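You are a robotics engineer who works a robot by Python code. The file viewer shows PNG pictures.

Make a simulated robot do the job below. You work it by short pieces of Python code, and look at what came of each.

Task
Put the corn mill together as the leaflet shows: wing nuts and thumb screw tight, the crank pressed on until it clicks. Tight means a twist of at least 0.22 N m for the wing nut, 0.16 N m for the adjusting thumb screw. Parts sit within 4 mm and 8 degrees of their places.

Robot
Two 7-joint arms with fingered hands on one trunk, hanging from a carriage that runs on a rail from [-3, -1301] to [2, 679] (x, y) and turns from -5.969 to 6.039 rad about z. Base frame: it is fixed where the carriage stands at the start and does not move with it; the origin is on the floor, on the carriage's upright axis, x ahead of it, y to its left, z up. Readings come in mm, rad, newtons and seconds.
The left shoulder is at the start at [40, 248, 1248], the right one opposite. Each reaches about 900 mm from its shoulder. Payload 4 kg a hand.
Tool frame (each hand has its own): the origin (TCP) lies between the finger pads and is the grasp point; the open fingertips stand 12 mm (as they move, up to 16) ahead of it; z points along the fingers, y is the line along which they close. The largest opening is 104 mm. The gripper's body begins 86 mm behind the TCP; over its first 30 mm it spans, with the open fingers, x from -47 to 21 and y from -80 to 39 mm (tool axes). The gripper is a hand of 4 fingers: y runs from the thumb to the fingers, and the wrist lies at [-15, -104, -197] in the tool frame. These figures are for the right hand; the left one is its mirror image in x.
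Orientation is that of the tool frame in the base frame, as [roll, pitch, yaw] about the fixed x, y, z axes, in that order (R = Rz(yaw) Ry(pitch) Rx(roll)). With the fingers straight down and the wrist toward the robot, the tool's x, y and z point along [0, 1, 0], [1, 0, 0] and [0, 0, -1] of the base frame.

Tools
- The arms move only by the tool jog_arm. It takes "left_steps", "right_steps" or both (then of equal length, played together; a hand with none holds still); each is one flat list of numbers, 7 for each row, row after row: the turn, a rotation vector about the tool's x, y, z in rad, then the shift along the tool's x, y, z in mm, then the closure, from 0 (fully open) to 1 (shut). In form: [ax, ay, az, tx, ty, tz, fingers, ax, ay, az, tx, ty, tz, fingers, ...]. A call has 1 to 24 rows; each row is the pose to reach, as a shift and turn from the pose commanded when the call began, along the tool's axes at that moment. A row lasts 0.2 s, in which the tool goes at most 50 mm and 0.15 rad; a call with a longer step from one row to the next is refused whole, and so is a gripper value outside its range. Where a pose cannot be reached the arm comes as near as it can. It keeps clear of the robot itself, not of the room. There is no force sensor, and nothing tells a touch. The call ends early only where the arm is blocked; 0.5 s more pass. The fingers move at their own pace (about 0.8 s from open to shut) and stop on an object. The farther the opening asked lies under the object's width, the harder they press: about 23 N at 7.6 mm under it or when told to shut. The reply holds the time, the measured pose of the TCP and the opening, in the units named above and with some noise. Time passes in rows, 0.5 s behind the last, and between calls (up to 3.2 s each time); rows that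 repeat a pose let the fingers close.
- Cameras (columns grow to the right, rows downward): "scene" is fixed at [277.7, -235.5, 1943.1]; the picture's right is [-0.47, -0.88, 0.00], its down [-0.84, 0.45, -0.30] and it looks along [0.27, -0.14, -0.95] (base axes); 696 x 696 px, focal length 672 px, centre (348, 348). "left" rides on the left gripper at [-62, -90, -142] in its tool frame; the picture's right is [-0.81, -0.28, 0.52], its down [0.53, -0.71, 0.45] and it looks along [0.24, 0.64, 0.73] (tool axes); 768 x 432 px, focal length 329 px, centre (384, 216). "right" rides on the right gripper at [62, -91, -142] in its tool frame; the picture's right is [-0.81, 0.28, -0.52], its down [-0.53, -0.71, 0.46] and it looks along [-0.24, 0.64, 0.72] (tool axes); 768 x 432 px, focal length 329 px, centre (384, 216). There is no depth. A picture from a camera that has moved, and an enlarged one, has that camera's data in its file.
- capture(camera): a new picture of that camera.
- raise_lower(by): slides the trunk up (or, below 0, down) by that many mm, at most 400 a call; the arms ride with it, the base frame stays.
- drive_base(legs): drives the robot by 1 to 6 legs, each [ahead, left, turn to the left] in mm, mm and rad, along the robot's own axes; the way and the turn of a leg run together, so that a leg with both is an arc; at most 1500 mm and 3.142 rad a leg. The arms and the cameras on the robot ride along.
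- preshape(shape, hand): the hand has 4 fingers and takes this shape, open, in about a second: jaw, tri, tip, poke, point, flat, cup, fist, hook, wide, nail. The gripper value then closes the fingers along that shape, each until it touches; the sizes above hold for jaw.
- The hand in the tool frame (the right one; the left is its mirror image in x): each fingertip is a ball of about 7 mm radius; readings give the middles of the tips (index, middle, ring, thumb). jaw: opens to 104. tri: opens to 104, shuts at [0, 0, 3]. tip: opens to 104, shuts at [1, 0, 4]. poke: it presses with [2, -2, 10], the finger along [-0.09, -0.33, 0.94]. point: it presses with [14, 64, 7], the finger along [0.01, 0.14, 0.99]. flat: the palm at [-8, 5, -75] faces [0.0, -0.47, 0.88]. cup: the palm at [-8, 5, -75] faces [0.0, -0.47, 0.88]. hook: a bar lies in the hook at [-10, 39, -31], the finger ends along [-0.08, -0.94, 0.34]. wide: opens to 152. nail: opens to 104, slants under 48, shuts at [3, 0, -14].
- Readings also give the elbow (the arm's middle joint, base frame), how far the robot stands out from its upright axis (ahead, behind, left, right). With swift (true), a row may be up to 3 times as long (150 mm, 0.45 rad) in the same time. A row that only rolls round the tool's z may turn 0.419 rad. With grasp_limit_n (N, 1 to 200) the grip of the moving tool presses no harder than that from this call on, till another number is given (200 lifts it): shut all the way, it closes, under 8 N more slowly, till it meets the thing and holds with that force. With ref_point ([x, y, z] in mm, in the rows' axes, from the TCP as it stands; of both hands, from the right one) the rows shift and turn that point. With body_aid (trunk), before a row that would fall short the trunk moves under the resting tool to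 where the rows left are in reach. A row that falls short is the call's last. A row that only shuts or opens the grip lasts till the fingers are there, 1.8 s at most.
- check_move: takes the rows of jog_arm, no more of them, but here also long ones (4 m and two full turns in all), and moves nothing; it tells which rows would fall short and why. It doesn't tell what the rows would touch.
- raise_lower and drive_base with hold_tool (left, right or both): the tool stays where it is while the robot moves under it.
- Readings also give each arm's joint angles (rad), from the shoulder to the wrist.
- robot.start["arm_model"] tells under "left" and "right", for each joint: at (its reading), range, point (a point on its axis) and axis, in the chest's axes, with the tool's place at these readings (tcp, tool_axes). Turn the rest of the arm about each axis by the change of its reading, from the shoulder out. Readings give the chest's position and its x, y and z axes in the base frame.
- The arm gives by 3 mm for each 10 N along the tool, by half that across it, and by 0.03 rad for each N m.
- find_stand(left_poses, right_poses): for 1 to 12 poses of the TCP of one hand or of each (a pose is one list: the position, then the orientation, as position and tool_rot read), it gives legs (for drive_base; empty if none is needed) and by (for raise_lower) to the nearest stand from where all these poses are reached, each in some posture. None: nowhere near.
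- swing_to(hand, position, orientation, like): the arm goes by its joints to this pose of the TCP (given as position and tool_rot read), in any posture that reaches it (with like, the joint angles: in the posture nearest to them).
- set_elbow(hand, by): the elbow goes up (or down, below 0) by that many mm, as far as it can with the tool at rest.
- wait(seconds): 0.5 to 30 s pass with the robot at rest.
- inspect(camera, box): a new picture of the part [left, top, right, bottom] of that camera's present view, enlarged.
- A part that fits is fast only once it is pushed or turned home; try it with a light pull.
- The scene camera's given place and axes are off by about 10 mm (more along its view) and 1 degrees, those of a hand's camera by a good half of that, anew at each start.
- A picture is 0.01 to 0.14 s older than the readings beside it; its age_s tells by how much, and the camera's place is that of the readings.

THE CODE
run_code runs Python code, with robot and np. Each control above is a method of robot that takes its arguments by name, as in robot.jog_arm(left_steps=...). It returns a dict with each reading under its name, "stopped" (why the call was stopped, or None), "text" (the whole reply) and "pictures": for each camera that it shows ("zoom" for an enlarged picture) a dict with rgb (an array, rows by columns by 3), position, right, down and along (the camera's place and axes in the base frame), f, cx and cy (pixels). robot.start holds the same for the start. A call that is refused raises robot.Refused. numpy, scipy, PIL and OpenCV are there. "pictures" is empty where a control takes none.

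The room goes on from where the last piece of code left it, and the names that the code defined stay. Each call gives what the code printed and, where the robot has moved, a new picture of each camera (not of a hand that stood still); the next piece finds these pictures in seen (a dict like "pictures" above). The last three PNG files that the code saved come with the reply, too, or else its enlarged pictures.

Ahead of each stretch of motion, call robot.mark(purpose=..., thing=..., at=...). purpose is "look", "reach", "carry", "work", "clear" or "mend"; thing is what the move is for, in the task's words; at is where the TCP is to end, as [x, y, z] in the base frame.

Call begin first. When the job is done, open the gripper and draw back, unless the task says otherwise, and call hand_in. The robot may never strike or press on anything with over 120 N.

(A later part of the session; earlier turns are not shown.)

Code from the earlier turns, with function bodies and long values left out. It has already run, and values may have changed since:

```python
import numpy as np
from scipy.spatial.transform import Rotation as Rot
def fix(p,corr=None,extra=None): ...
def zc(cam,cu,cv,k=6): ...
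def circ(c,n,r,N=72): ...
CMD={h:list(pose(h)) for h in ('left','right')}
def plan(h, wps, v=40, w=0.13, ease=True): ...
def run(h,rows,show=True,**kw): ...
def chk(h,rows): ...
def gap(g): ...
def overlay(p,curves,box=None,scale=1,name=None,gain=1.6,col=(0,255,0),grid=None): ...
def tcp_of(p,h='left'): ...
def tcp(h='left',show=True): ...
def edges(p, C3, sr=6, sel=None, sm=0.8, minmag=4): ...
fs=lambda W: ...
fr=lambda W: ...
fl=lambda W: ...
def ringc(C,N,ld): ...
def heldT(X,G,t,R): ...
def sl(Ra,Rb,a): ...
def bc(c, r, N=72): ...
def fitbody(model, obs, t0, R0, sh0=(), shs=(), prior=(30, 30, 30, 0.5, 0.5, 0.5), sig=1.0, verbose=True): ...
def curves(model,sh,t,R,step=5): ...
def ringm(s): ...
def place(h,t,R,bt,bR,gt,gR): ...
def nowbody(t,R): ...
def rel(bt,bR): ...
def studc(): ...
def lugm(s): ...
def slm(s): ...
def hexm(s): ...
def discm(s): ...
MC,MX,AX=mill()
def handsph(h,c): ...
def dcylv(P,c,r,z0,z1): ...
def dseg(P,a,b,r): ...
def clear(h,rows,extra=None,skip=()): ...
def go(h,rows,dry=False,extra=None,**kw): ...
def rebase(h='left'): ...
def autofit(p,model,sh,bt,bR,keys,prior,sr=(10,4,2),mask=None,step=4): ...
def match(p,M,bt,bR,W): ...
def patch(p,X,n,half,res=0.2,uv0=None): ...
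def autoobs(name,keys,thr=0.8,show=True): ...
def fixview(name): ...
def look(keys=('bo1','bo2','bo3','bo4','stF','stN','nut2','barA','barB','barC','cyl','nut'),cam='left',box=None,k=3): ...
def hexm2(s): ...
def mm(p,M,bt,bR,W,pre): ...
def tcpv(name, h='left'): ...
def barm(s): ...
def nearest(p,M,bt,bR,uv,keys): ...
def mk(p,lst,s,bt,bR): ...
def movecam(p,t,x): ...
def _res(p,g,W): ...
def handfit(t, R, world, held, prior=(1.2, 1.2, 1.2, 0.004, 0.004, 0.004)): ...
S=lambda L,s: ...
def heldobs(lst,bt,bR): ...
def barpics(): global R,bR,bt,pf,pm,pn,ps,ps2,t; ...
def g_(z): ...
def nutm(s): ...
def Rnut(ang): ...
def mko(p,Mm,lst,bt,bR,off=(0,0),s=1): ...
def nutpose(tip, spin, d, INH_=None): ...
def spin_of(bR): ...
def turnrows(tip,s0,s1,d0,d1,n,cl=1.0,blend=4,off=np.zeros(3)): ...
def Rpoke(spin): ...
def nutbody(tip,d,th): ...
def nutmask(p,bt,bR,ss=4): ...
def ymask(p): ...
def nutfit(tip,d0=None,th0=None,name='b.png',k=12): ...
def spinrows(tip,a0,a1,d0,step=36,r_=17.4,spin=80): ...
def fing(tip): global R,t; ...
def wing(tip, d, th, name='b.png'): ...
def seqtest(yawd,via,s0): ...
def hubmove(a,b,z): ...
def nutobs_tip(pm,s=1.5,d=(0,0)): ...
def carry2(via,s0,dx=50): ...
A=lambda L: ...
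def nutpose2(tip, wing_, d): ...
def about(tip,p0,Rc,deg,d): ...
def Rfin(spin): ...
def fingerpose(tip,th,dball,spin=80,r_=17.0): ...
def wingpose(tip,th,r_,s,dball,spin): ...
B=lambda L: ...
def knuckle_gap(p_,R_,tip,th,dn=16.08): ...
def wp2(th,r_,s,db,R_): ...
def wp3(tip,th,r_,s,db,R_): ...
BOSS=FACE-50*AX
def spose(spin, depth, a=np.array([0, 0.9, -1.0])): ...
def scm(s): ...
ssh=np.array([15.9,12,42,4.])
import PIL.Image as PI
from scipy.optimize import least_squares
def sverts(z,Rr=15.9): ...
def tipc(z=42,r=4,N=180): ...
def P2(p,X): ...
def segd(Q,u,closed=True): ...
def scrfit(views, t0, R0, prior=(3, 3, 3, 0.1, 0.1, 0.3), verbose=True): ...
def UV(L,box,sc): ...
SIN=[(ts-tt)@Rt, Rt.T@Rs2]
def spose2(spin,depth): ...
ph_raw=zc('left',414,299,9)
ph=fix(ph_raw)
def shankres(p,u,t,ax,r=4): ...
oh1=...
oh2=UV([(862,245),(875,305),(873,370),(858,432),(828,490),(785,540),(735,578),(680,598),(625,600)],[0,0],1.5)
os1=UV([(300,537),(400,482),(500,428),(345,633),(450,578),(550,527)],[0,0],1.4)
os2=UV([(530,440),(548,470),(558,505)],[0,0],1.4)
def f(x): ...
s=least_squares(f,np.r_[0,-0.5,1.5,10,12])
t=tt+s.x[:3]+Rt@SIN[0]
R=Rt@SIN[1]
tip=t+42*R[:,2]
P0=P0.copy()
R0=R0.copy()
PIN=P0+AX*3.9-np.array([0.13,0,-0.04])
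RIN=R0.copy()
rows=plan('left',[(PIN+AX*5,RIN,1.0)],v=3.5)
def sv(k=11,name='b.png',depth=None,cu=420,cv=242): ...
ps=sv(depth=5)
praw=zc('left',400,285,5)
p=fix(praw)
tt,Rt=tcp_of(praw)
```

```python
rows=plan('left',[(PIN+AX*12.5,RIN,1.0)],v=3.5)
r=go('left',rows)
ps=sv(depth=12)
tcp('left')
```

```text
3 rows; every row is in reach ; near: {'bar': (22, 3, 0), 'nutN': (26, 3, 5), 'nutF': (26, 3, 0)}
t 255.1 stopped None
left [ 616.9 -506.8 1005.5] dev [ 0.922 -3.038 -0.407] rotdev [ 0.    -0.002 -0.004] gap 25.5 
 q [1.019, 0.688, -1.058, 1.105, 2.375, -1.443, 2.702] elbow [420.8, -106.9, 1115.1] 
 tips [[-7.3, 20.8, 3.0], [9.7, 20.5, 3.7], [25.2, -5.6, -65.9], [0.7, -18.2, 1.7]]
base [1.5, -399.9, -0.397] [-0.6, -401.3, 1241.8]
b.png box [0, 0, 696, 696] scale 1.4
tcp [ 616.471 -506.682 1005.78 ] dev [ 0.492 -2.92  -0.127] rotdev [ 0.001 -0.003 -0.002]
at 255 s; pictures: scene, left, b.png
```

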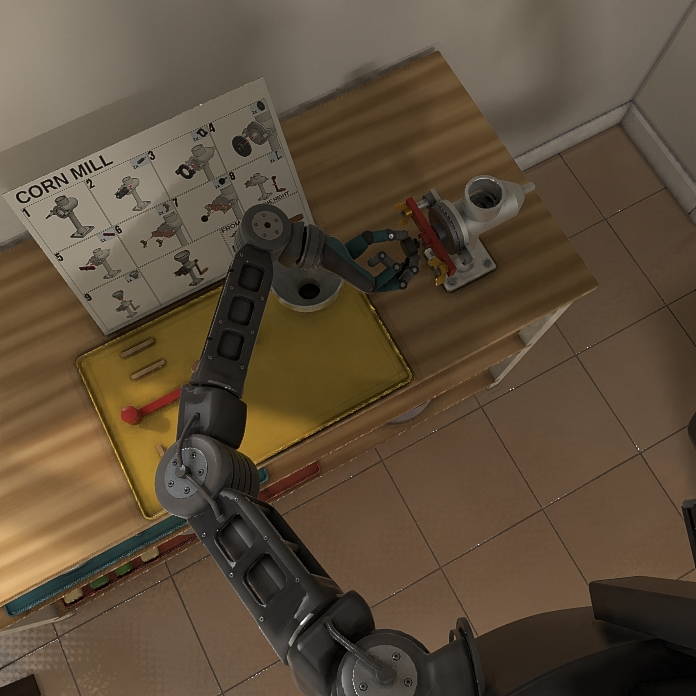

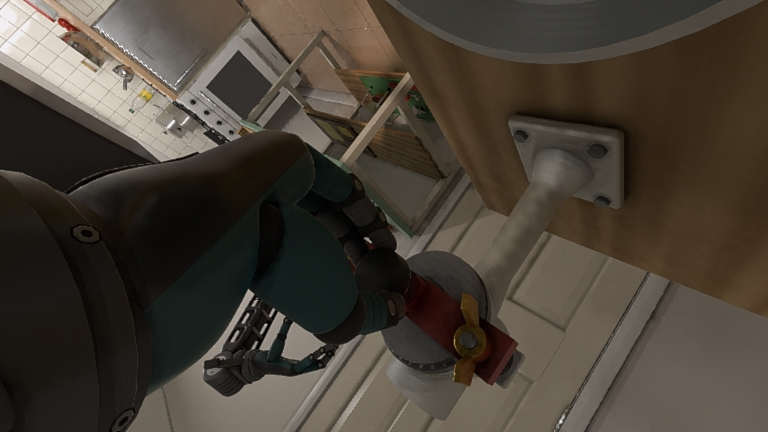

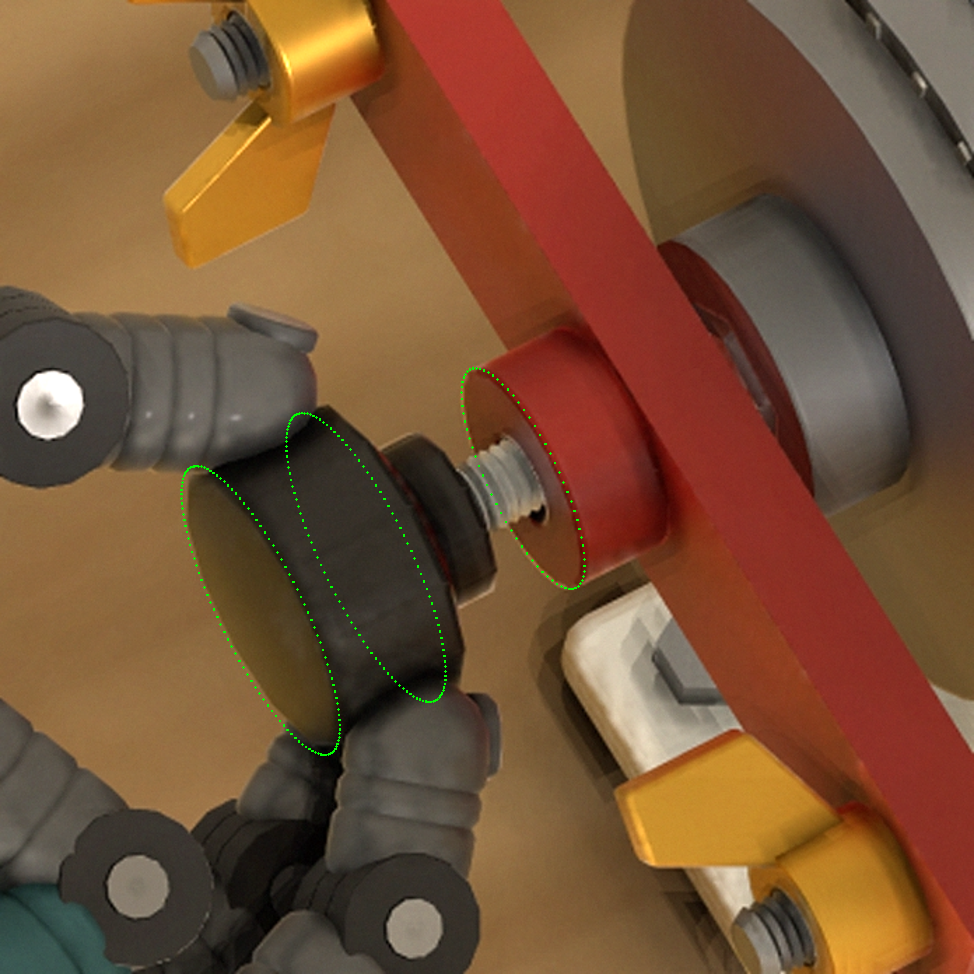

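```python
rows=plan('left',[(PIN+AX*18.0,RIN,1.0)],v=3)
r=go('left',rows)
ps=sv(depth=17,k=13)
tcp('left')
praw=zc('left',400,285,5); p=fix(praw); tt,Rt=tcp_of(praw)
overlay(p,curves(scm,ssh,tt+Rt@SIN[0],Rt@SIN[1],step=1)+[circ(BOSS+0.5*AX,AX,12,180)],box=[0,0,768,432],scale=1.4,name='a.png',gain=2.6)
```

```text
2 rows; every row is in reach ; near: {'studN': (34, 2, 5), 'bar': (17, 2, 0), 'nutN': (23, 2, 5), 'nutF': (23, 2, 0)}
t 255.8 stopped None
left [ 616.2 -510.1 1004.7] dev [ 0.238 -0.838 -1.207] rotdev [ 0.003 -0.001 -0.003] gap 24.9 
 q [1.023, 0.677, -1.058, 1.096, 2.372, -1.442, 2.704] elbow [424.4, -109.0, 1113.4] 
 tips [[-8.8, 19.9, 3.3], [9.9, 19.9, 3.1], [25.2, -5.6, -65.9], [0.7, -18.2, 1.7]]
base [1.5, -399.9, -0.397] [-0.6, -400.7, 1241.7]
b.png box [0, 0, 696, 696] scale 1.4
tcp [ 617.518 -509.522 1004.082] dev [ 1.555 -0.26  -1.825] rotdev [ 0.003 -0.    -0.002]
a.png box [0, 0, 768, 432] scale 1.4
at 256 s; pictures: scene, left, b.png, a.png
```

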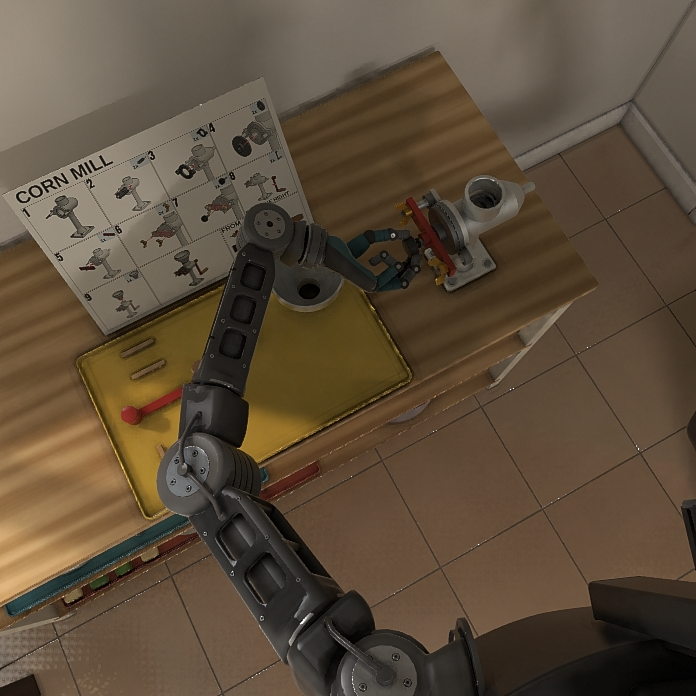

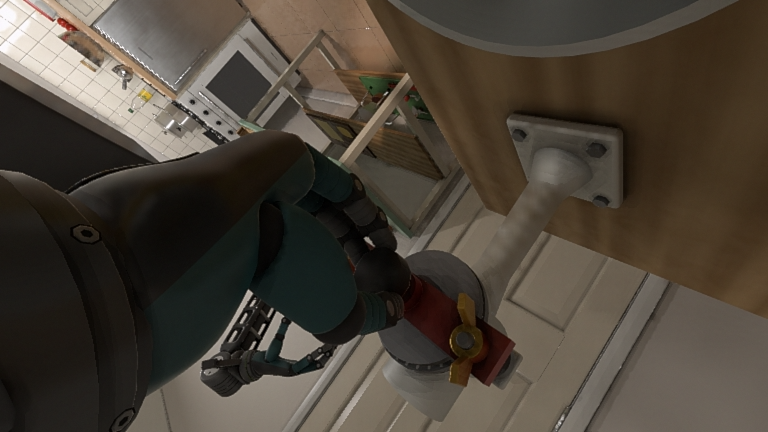

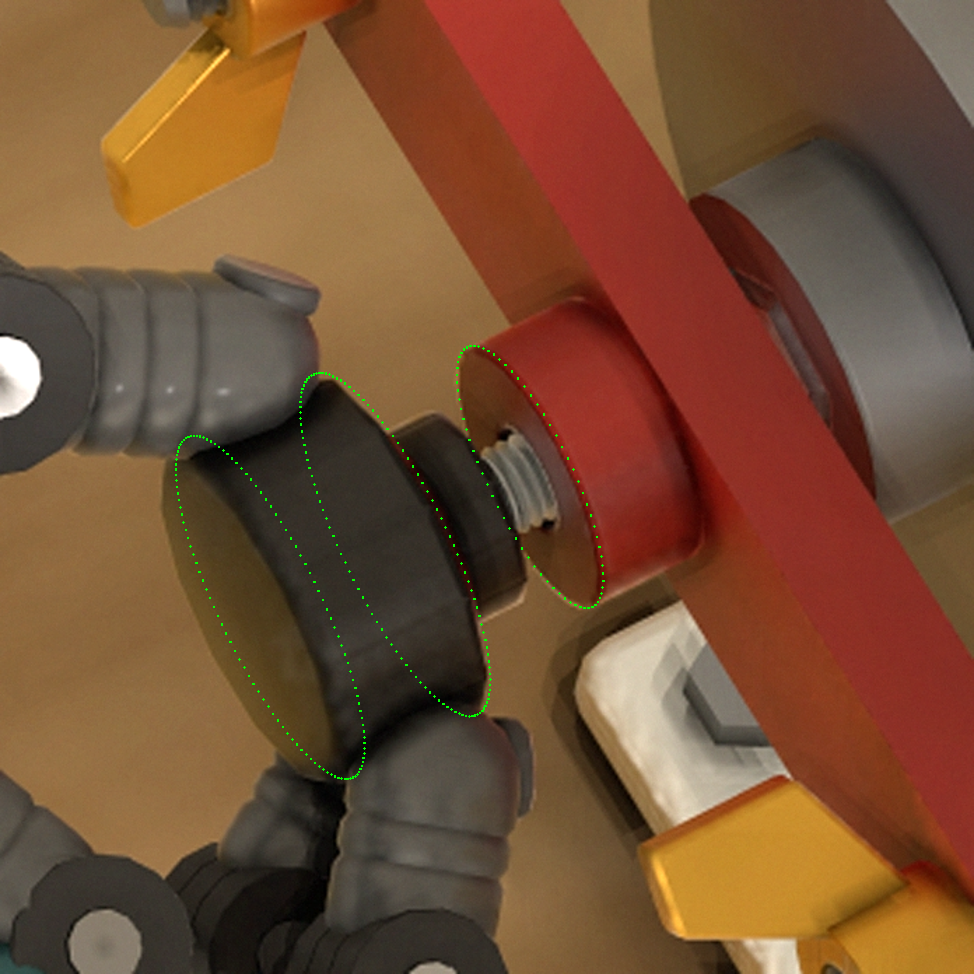

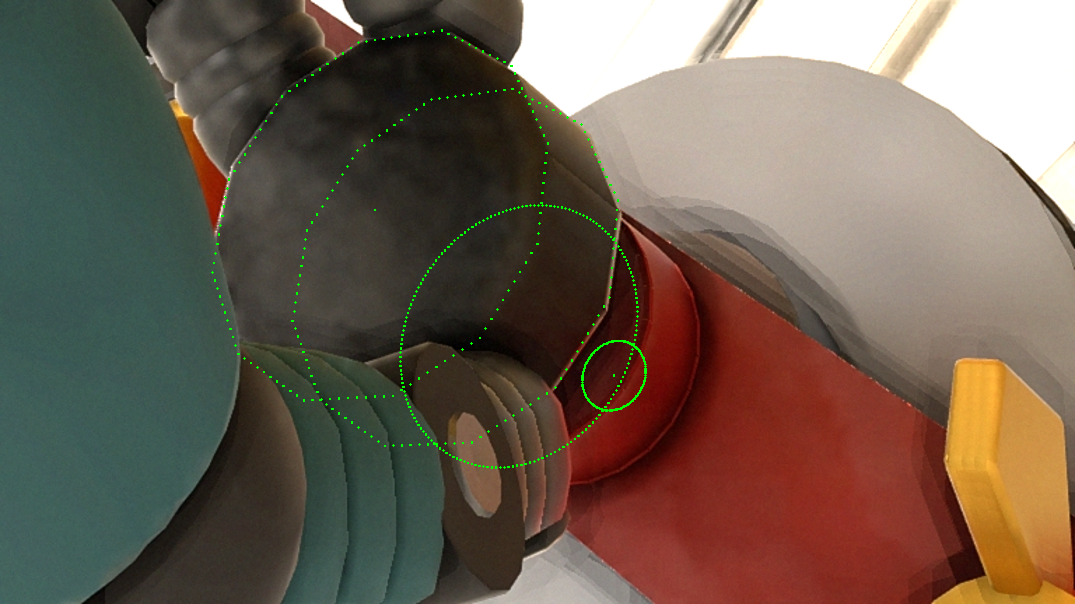

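```python
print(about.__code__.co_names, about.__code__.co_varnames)
Pc,Rc=CMD['left'][0].copy(),CMD['left'][1].copy()
piv=Pc+Rc@(SIN[0]+42*SIN[1][:,2]); print(piv-BOSS)
def rot_about(piv,P,R,deg,d=0):
    Q=Rot.from_rotvec(AX/np.linalg.norm(AX)*np.radians(deg)).as_matrix()
    return piv+Q@(P-piv)+AX*d, Q@R
def torows(h,poses):
    P0,R0=CMD[h]; rows=[]
    for P,R,c in poses:
        rows.append(list(Rot.from_matrix(R0.T@R).as_rotvec())+list(R0.T@(P-P0))+[c])
    return rows
test=plan('left',[(Pc+AX,Rc,1.0)]); print(type(test),test[0])
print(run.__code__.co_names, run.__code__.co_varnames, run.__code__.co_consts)
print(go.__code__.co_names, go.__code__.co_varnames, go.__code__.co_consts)
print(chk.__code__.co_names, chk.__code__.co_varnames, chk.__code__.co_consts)
```

```text
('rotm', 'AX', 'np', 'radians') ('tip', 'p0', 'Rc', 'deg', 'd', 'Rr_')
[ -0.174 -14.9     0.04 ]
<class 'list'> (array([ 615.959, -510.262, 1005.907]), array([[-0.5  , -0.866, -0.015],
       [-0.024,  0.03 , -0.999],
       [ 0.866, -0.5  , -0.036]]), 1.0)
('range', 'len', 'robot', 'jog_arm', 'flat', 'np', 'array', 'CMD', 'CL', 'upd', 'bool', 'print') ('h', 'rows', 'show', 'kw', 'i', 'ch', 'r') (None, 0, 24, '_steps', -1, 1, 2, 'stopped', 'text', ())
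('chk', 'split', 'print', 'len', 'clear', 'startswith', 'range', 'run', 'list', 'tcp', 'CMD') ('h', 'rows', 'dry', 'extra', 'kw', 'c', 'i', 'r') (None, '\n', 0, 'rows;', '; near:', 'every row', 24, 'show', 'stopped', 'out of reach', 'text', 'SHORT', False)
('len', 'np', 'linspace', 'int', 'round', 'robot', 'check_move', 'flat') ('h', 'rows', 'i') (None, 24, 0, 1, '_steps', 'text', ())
at 256 s; pictures: none, as the robot has not moved
```

```python
N=22
rows=[rot_about(piv,Pc,Rc,178*(i+1)/N,0.6*(i+1)/N)+(1.0,) for i in range(N)]
robot.mark(purpose='work',thing='thumb screw',at=[float(x) for x in rows[-1][0]])
r=go('left',rows)
ps=sv(depth=16,k=13)
tcp('left')
praw=zc('left',400,285,5); p=fix(praw); tt,Rt=tcp_of(praw)
overlay(p,curves(scm,ssh,tt+Rt@SIN[0],Rt@SIN[1],step=1)+[circ(BOSS+0.5*AX,AX,12,180)],box=[0,0,768,432],scale=1.4,name='a.png',gain=2.6)
```

```text
22 rows; every row is in reach ; near: {'hopper': (17, 22, 12), 'studF': (34, 13, 4), 'studN': (33, 4, 8), 'bar': (16, 21, 0), 'nutN': (21, 3, 5), 'nutF': (22, 12, 4)}
t 260.6 stopped None
left [ 611.6 -510.3 1003.8] dev [ 0.006 -0.451 -0.391] rotdev [ 0.    -0.003  0.002] gap 24.2 
 q [0.136, 0.382, -0.286, 1.588, -0.398, 0.405, 2.042] elbow [237.9, -110.1, 946.0] 
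 tips [[-8.7, 20.5, 4.7], [9.9, 19.9, 3.1], [25.2, -5.6, -65.9], [0.7, -18.2, 1.7]]
base [1.5, -399.9, -0.397] [-0.7, -399.1, 1245.7]
b.png box [0, 0, 696, 696] scale 1.4
tcp [ 611.722 -511.948 1003.646] dev [ 0.128 -2.099 -0.546] rotdev [-0.001 -0.005  0.002]
a.png box [0, 0, 768, 432] scale 1.4
at 261 s; pictures: scene, left, b.png, a.png
```

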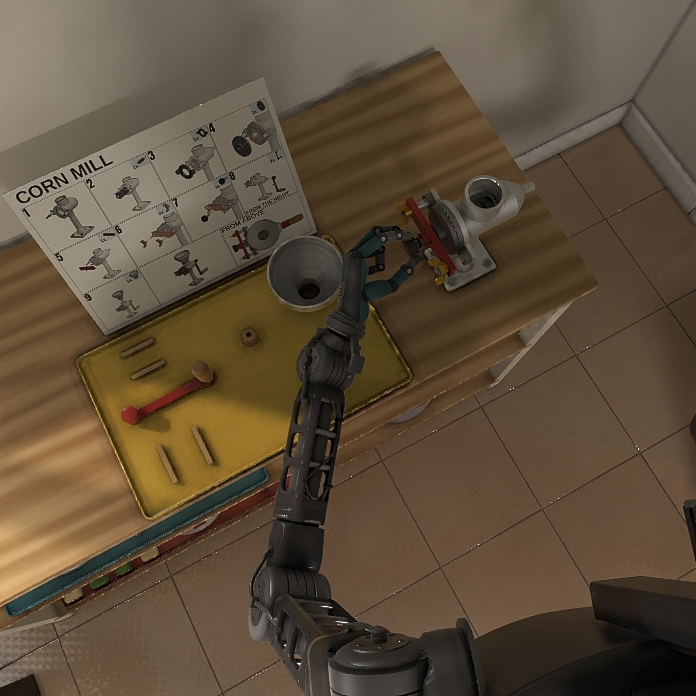

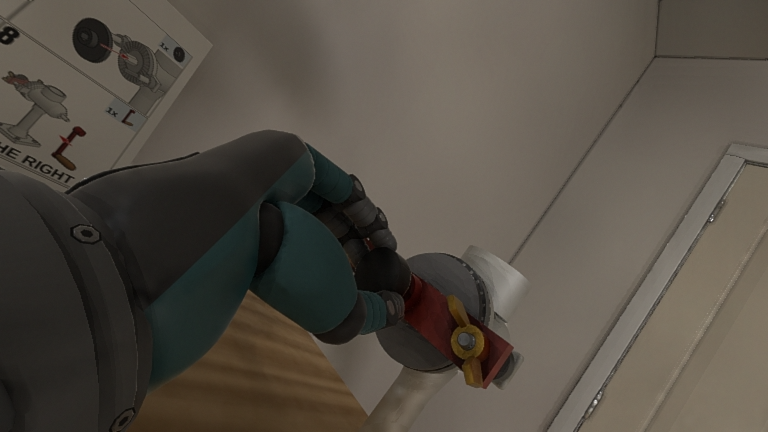

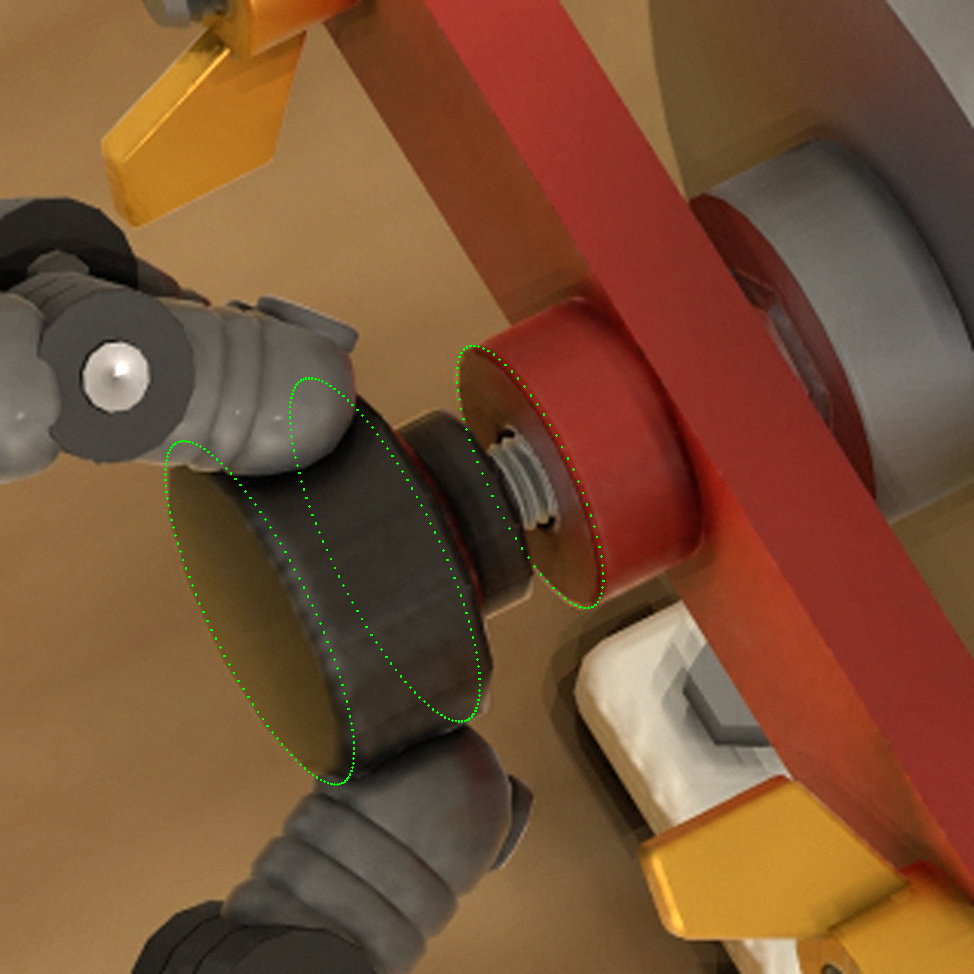

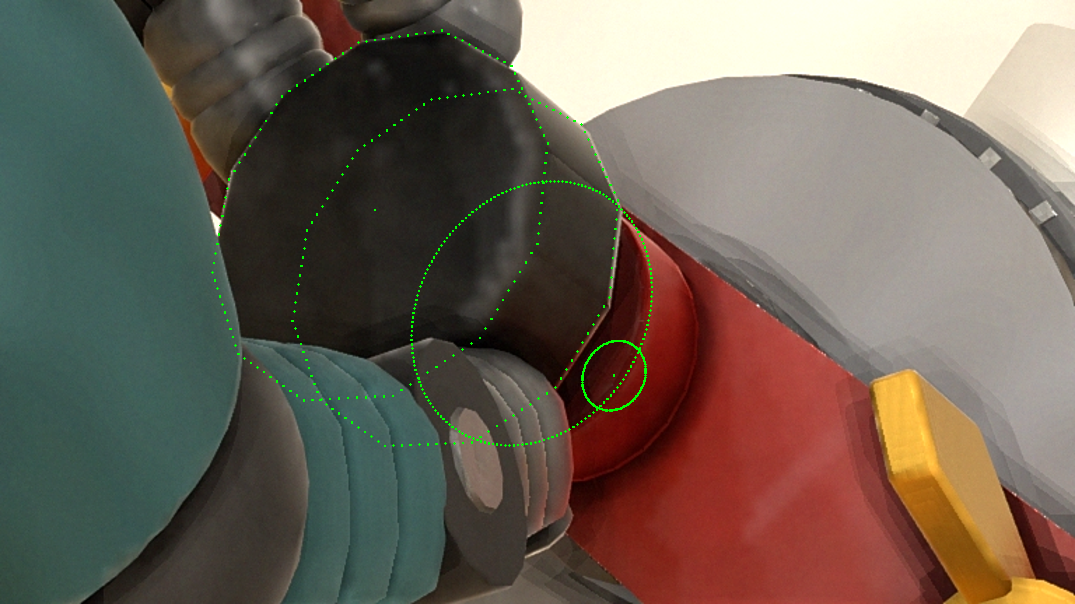

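```python
AXn=AX/np.linalg.norm(AX)
def devs(s): # arm offset vs spin
    u=(s+60)/178.; return np.array([0.2,-3.1,0])*(1-u)+np.array([0,-2.0,-0.4])*u
def sp(s,depth,a=(0.4,1.7,-3.0)):
    P,R=spose(s,depth,np.array(a)); return P-devs(s),R
def ease(n,k=0.35):
    w=np.ones(n); w[0]=w[-1]=0.5; 
    if n>6: w[1]=w[-2]=0.9
    return np.cumsum(w)/w.sum()
def retrows(depth,s1=118,s0=-60,n=11,g=40):
    rows=[sp(s1,depth)+(gap(g),)]
    for u in ease(n):
        rows.append(sp(s1+(s0-s1)*u,depth-2.0*np.sin(np.pi*u))+(gap(g),))
    return rows
def turnrows(depth,s0=-60,s1=118,n=11,c=gap(15)):
    return [sp(s0+(s1-s0)*u,depth+u*(s1-s0)/360*1.25)+(c,) for u in ease(n)]
DEP=16.0
print(sp(118,DEP)[0]-CMD['left'][0], np.degrees(Rot.from_matrix(sp(118,DEP)[1].T@CMD['left'][1]).as_rotvec()))
P1,R1=CMD['left'][0].copy(),CMD['left'][1].copy()
rows=[(P1-AX*1.0,R1,gap(40))]+retrows(DEP)+[sp(-60,DEP)+(gap(15),)]
r=go('left',rows,swift=True)
ps=sv(depth=DEP,k=13)
tcp('left')
praw=zc('left',400,285,5); p=fix(praw); tt,Rt=tcp_of(praw)
overlay(p,[circ(tt+Rt@np.array([0.4,1.7,-3.0]),Rt[:,2],15.7,120)]+[circ(BOSS+0.5*AX,AX,12,180)],box=[0,0,768,432],scale=1.4,name='a.png',gain=2.6)
```

```text
[0.637 0.991 0.735] [-1.598 -1.437 -0.   ]
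14 rows; every row is in reach ; near: {'hopper': (17, 1, 12), 'studF': (18, 3, 5), 'studN': (17, 4, 0), 'bar': (17, 2, 5), 'nutN': (8, 4, 0), 'nutF': (9, 3, 5)}
t 264.8 stopped None
left [ 614.5 -510.3 1004.6] dev [-0.891 -2.532 -0.875] rotdev [ 0.002 -0.    -0.004] gap 22.6 
 q [1.059, 0.71, -1.173, 1.107, 2.489, -1.391, 2.634] elbow [423.7, -101.7, 1127.3] 
 tips [[-8.8, 19.1, 4.8], [8.7, 19.0, 4.1], [24.9, -6.6, -62.2], [0.4, -18.6, 1.9]]
base [1.5, -399.9, -0.397] [-0.8, -400.8, 1244.3]
b.png box [0, 0, 696, 696] scale 1.4
tcp [ 615.725 -510.417 1005.372] dev [ 0.334 -2.649 -0.103] rotdev [ 0.001 -0.001 -0.003]
a.png box [0, 0, 768, 432] scale 1.4
at 265 s; pictures: scene, left, b.png, a.png
```

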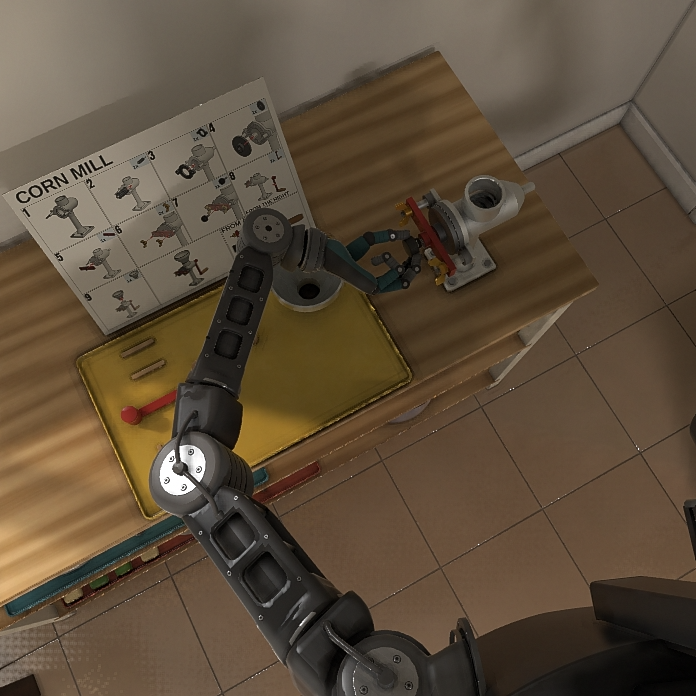

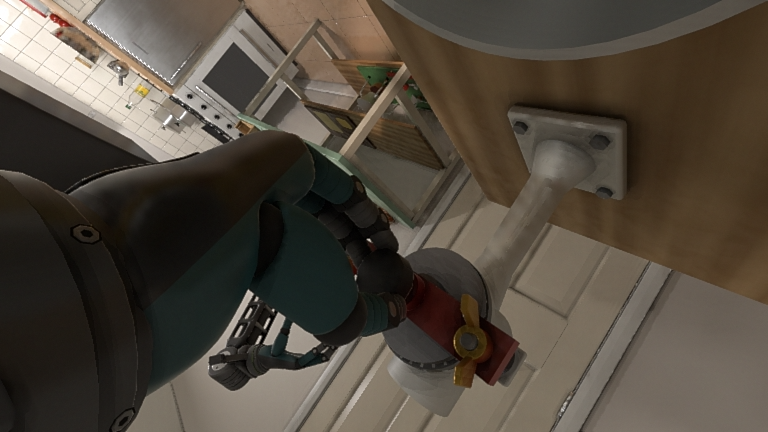

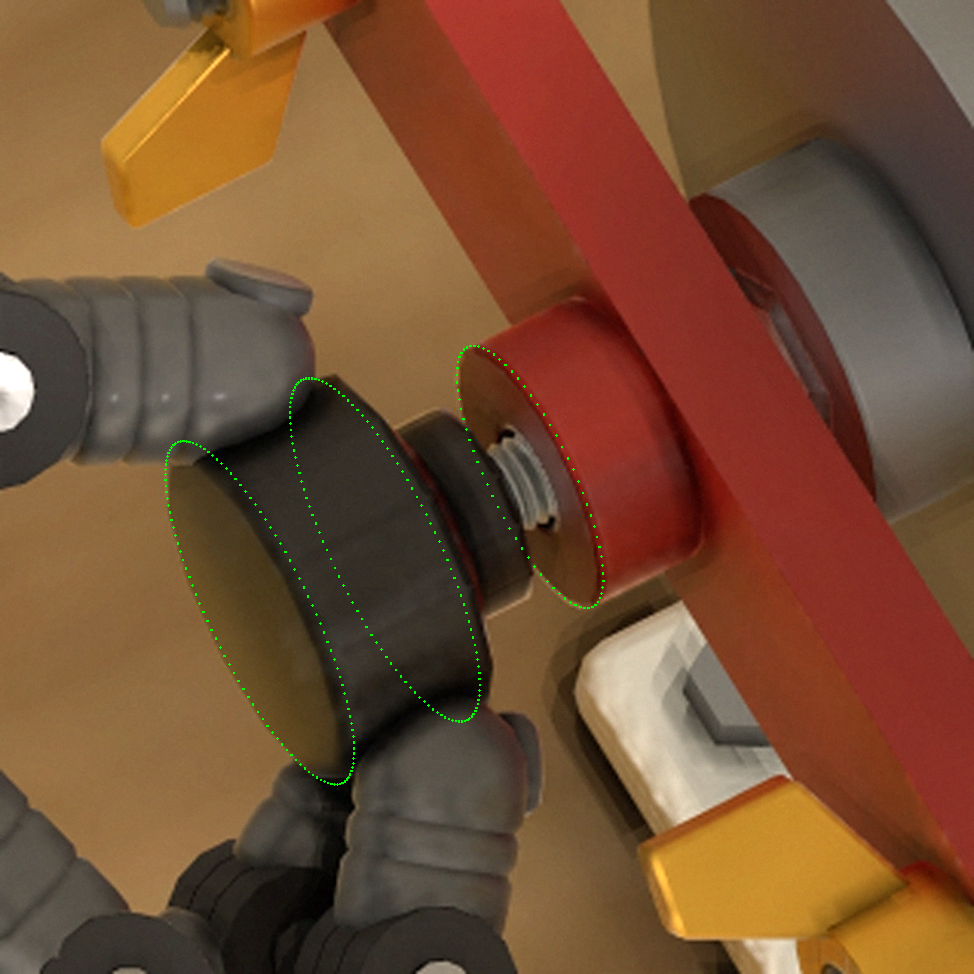

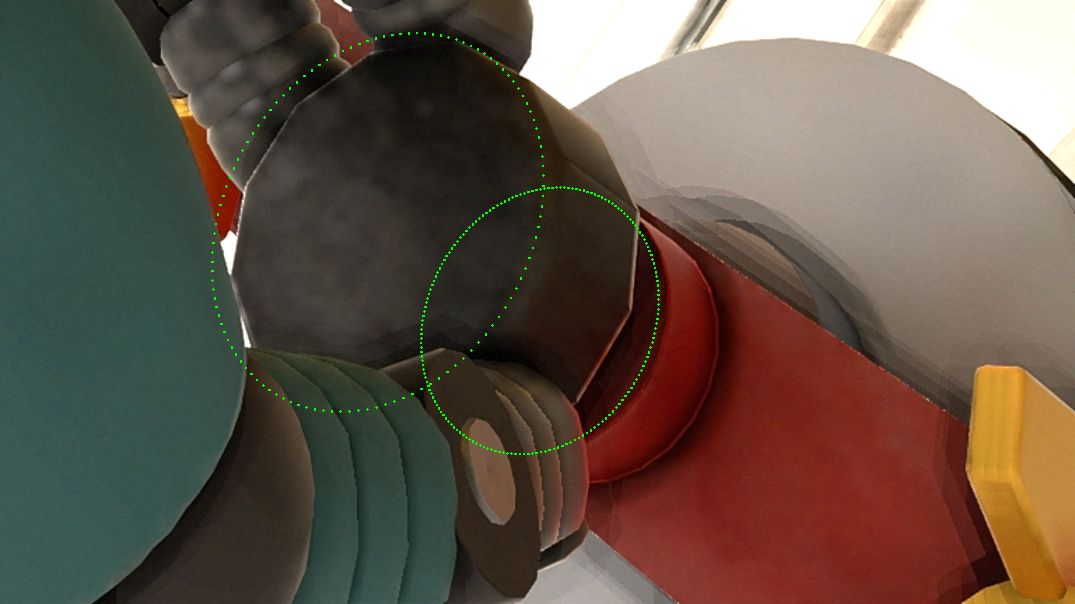

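```python
def cycle(dep,off=1.0):
    d2=dep+178/360*1.25
    rows=turnrows(dep+off)+retrows(d2+off)+[sp(-60,d2+off)+(gap(15),)]
    r=go('left',rows,swift=True)
    return d2,r
DEP,r=cycle(DEP)
ps=sv(depth=DEP,k=13)
tcp('left')
praw=zc('left',400,285,5); p=fix(praw); tt,Rt=tcp_of(praw)
overlay(p,[circ(tt+Rt@np.array([0.4,1.7,-3.0]),Rt[:,2],15.7,120)]+[circ(BOSS+0.5*AX,AX,12,180)],box=[0,0,768,432],scale=1.4,name='a.png',gain=2.6)
```

```text
24 rows; every row is in reach ; near: {'hopper': (19, 12, 12), 'studF': (17, 13, 5), 'studN': (16, 14, 0), 'bar': (15, 11, 5), 'nutN': (7, 14, 0), 'nutF': (8, 13, 5)}
t 271.5 stopped None
left [ 616.2 -511.  1005. ] dev [ 0.813 -1.614 -0.475] rotdev [-0.     0.002 -0.001] gap 24.3 
 q [1.054, 0.709, -1.161, 1.11, 2.482, -1.388, 2.641] elbow [423.3, -105.0, 1126.2] 
 tips [[-8.9, 19.2, 2.9], [8.2, 19.7, 2.5], [25.0, -7.2, -60.3], [0.4, -18.6, 1.9]]
base [1.5, -399.9, -0.397] [-0.9, -400.4, 1242.7]
b.png box [0, 0, 696, 696] scale 1.4
tcp [ 615.374 -510.295 1004.642] dev [-0.012 -0.909 -0.832] rotdev [-0.     0.    -0.002]
a.png box [0, 0, 768, 432] scale 1.4
at 272 s; pictures: scene, b.png, a.png
```

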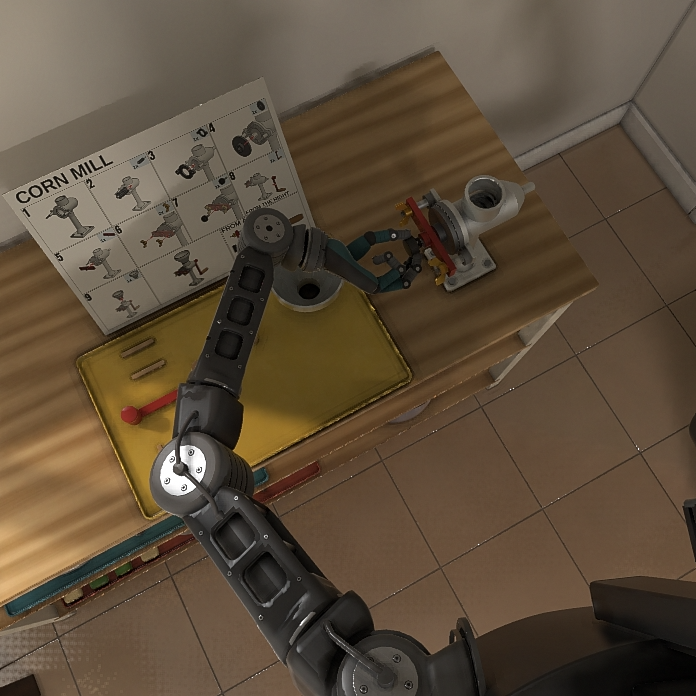

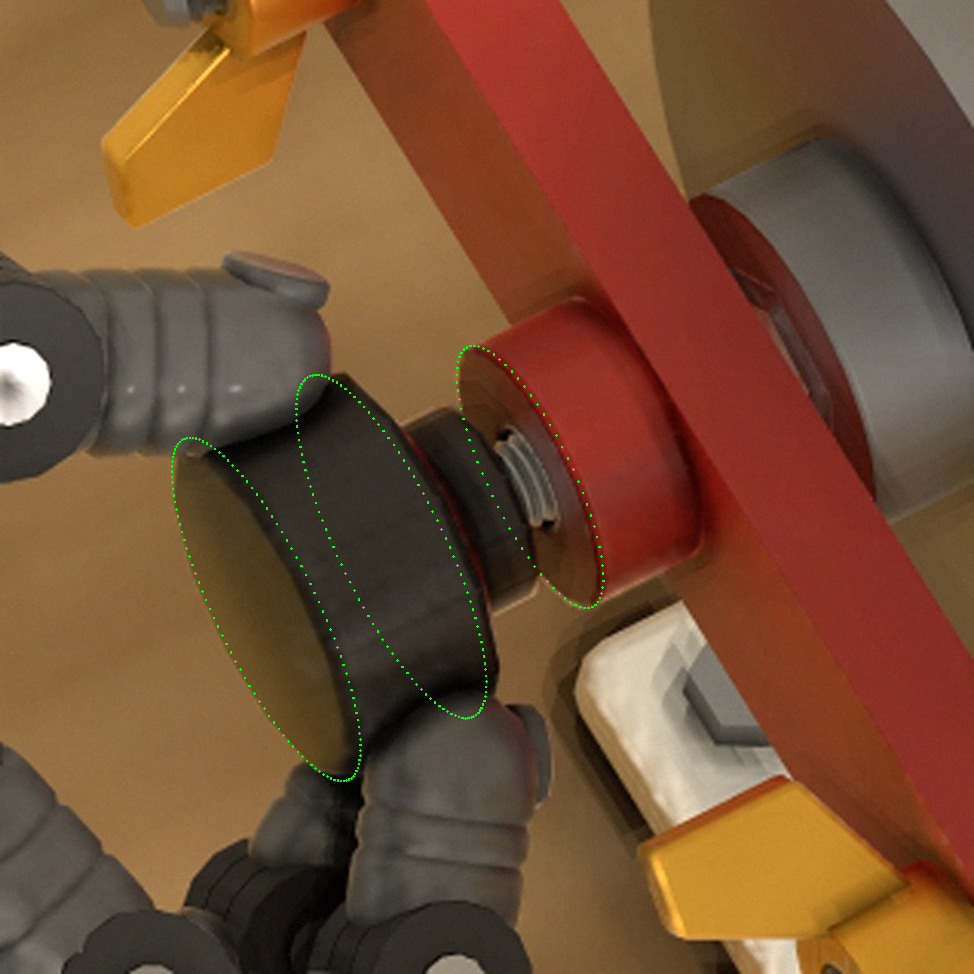

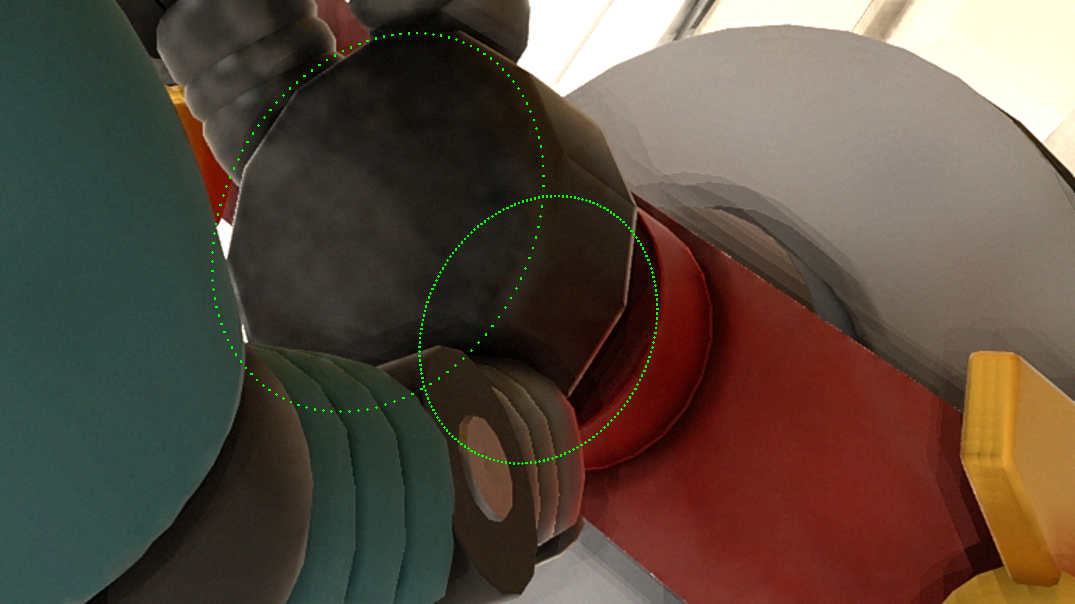

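```python
from scipy.ndimage import map_coordinates, gaussian_filter
def collar(ps):
    # axial place of the collar's front edge: scan along the axis on the collar's near silhouette
    g=gaussian_filter(ps['rgb'].astype(float)[...,0],1.0)
    v=BOSS-np.array(ps['position']); v/=np.linalg.norm(v); n=np.cross(v,AXn); n/=np.linalg.norm(n)
    up=np.cross(AXn,n); up*=np.sign(up[2]); out=[]
    for a in (-50,-30,-10,10,30,50):   # far (lower) side of head's top face against the table
        e=-up*np.cos(np.radians(a))+n*np.sin(np.radians(a))
        d=np.arange(-32,-16,0.02); Q=P2(ps,BOSS+d[:,None]*AXn+15.65*e)
        pr=map_coordinates(g,[Q[:,1]-0.5,Q[:,0]-0.5],order=1); gr=-np.gradient(gaussian_filter(pr,5))
        out.append(d[np.argmax(gr)]+42)
    return np.round(out,2)
c0=collar(ps); print(c0,np.median(c0))
ims=[]
for i in range(3):
    DEP,r=cycle(DEP)
    ps=fix(zc('scene',420,242,13)); c1=collar(ps); adv=np.median(c1-c0); print(c1,'advance',adv,'DEP',DEP); c0=c1
    ims.append(ps['rgb'][150:560,100:520])
    if adv<0.35 or r['stopped']: break
PI.fromarray(np.clip((np.hstack(ims)/255.)**0.7*300,0,255).astype(np.uint8)).save('a.png')
ps=sv(depth=DEP,k=13)
```

```text
[16.68 16.52 16.44 16.36 16.42 16.64] 16.48
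24 rows; every row is in reach ; near: {'hopper': (19, 11, 12), 'studF': (17, 13, 5), 'studN': (15, 14, 0), 'bar': (15, 11, 5), 'nutN': (6, 14, 0), 'nutF': (7, 12, 5)}
t 278.2 stopped None
left [ 615.7 -512.4 1006.3] dev [ 0.315 -2.396  0.825] rotdev [0.003 0.001 0.002] gap 24.4 
 q [1.03, 0.695, -1.112, 1.108, 2.442, -1.398, 2.66] elbow [420.0, -102.2, 1119.8] 
 tips [[-8.9, 20.3, 3.3], [9.9, 18.9, 3.7], [25.0, -7.2, -60.3], [0.4, -17.3, 0.8]]
base [1.5, -399.9, -0.397] [-1.0, -400.6, 1244.5]
[17.3  17.14 17.02 24.64 17.06 17.3 ] advance 0.629999999999999 DEP 17.236111111111114
24 rows; every row is in reach ; near: {'hopper': (19, 11, 12), 'studF': (17, 13, 5), 'studN': (15, 14, 0), 'bar': (14, 9, 0), 'nutN': (6, 14, 0), 'nutF': (7, 13, 5)}
t 284.8 stopped None
left [ 615.6 -514.1 1006. ] dev [ 0.217 -3.478  0.525] rotdev [ 0.     0.001 -0.002] gap 24.6 
 q [1.002, 0.677, -1.052, 1.101, 2.396, -1.417, 2.674] elbow [416.3, -108.1, 1111.7] 
 tips [[-8.9, 20.3, 3.3], [9.1, 19.2, 3.4], [25.0, -7.2, -60.3], [0.4, -17.3, 0.8]]
base [1.5, -399.9, -0.397] [-0.5, -400.3, 1246.4]
[17.86 17.78 17.68 25.28 17.62 17.88] advance 0.6099999999999994 DEP 17.85416666666667
24 rows; every row is in reach ; near: {'hopper': (19, 11, 12), 'studF': (16, 13, 5), 'studN': (15, 14, 0), 'bar': (14, 13, 5), 'nutN': (5, 14, 0), 'nutF': (6, 13, 5)}
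t 291.4 stopped None
left [ 615.5 -513.6 1005.8] dev [ 0.119 -2.36   0.325] rotdev [ 0.003  0.002 -0.003] gap 23.9 
 q [0.972, 0.667, -0.995, 1.105, 2.353, -1.435, 2.695] elbow [413.5, -108.1, 1105.4] 
 tips [[-8.9, 20.3, 3.3], [10.9, 17.5, 3.9], [25.4, -7.7, -62.0], [0.9, -18.8, 2.3]]
base [1.5, -399.9, -0.397] [-0.3, -400.4, 1245.9]
[18.5  18.4  18.32 18.26 18.28 18.52] advance 0.6400000000000006 DEP 18.47222222222223
b.png box [0, 0, 696, 696] scale 1.4
at 291 s; pictures: scene, a.png, b.png
```

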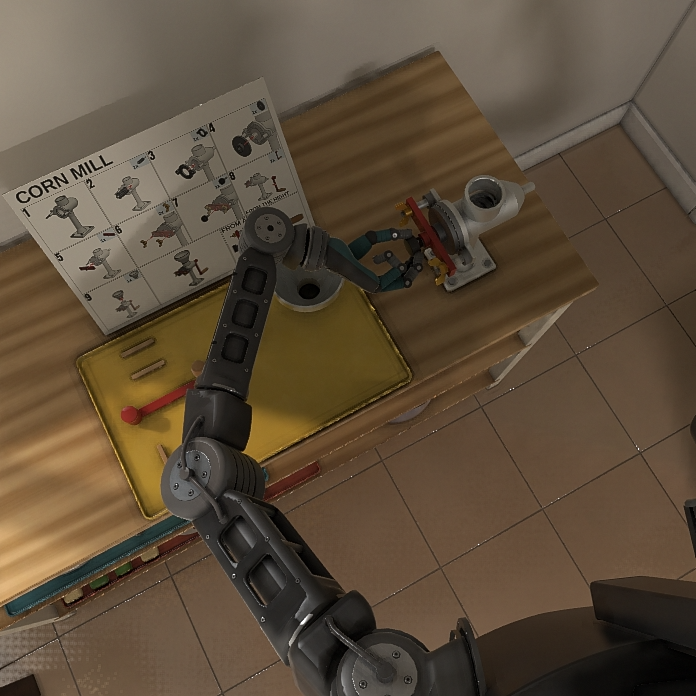

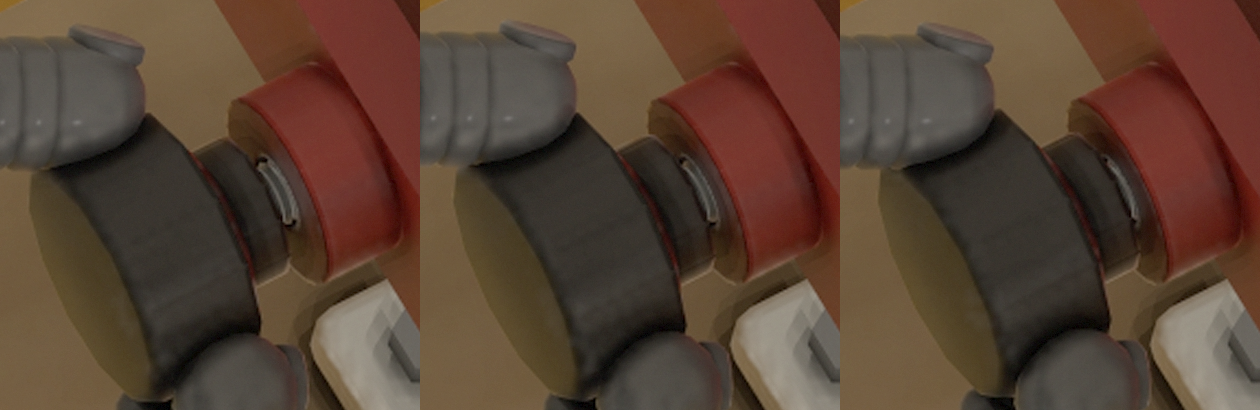

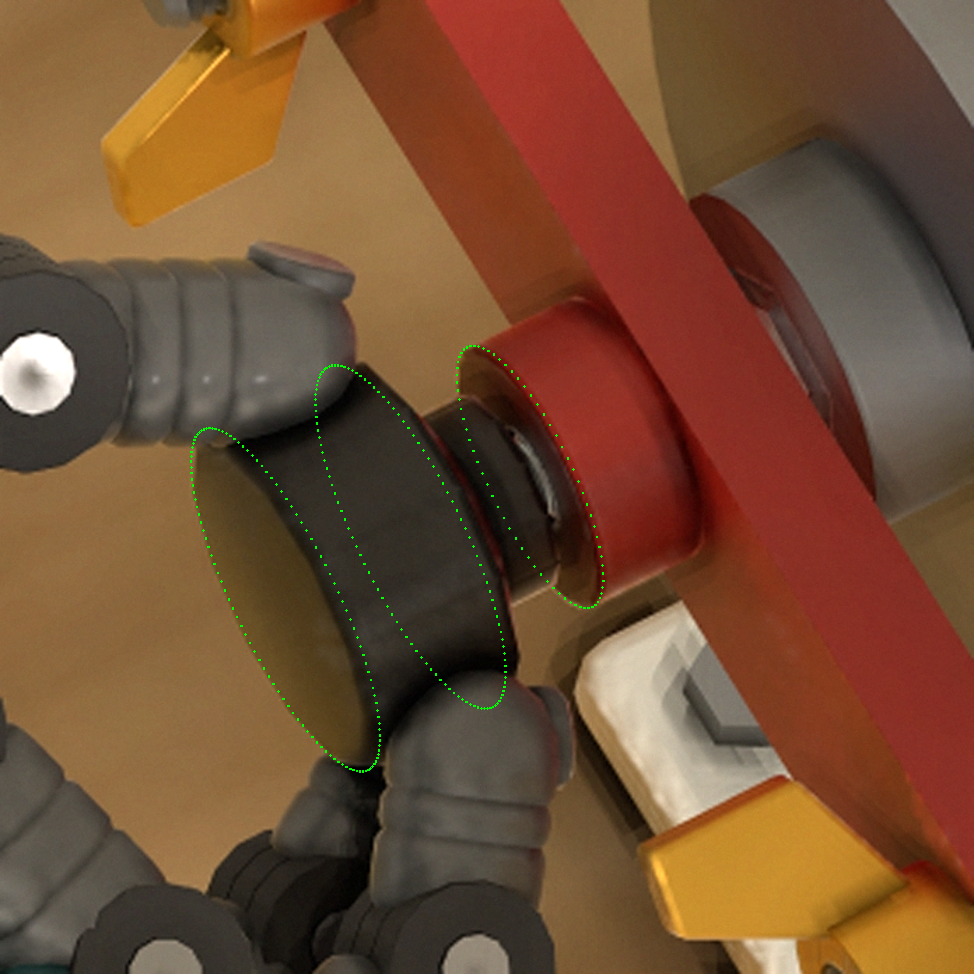

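```python
ims=[]
for i in range(2):
    DEP,r=cycle(DEP,off=0.8)
    ps=fix(zc('scene',420,242,13)); c1=collar(ps); adv=np.median(c1-c0); print(c1,'advance',adv,'DEP',DEP); c0=c1
    ims.append(ps['rgb'][150:560,100:520])
    if adv<0.5 or r['stopped']: break
PI.fromarray(np.clip((np.hstack(ims)/255.)**0.7*300,0,255).astype(np.uint8)).save('a.png')
ps=sv(depth=DEP,k=10)
```

```text
24 rows; every row is in reach ; near: {'hopper': (19, 11, 12), 'studF': (16, 13, 5), 'studN': (15, 14, 0), 'bar': (13, 9, 0), 'nutN': (5, 14, 0), 'nutF': (6, 13, 5)}
t 298.0 stopped None
left [ 614.4 -513.1 1005.7] dev [-0.98  -1.442  0.225] rotdev [ 0.005 -0.    -0.003] gap 22.0 
 q [0.97, 0.663, -0.993, 1.1, 2.349, -1.436, 2.693] elbow [420.4, -109.8, 1106.4] 
 tips [[-9.2, 18.7, 4.2], [9.1, 18.4, 4.4], [25.3, -7.1, -61.1], [0.7, -19.4, 1.4]]
base [1.5, -399.9, -0.397] [-0.7, -400.3, 1246.6]
[19.12 19.02 18.96 18.88 18.9  19.1 ] advance 0.6199999999999992 DEP 19.090277777777786
24 rows; every row is in reach ; near: {'hopper': (19, 11, 12), 'studF': (16, 13, 5), 'studN': (14, 14, 0), 'bar': (12, 11, 5), 'nutN': (4, 14, 0), 'nutF': (6, 13, 5)}
t 304.4 stopped None
left [ 615.8 -514.9 1006.7] dev [ 0.422 -2.624  1.225] rotdev [ 0.003 -0.002 -0.003] gap 24.5 
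 q [0.979, 0.665, -1.0, 1.103, 2.354, -1.429, 2.697] elbow [417.5, -108.9, 1106.2] 
 tips [[-8.6, 19.7, 4.5], [8.8, 19.9, 3.5], [25.3, -7.1, -61.1], [1.0, -17.7, 1.9]]
base [1.5, -400.0, -0.397] [-0.4, -401.1, 1242.5]
[19.68 19.64 19.64 19.56 19.5  19.74] advance 0.629999999999999 DEP 19.708333333333343
b.png box [0, 0, 696, 696] scale 1.4
at 304 s; pictures: scene, a.png, b.png
```

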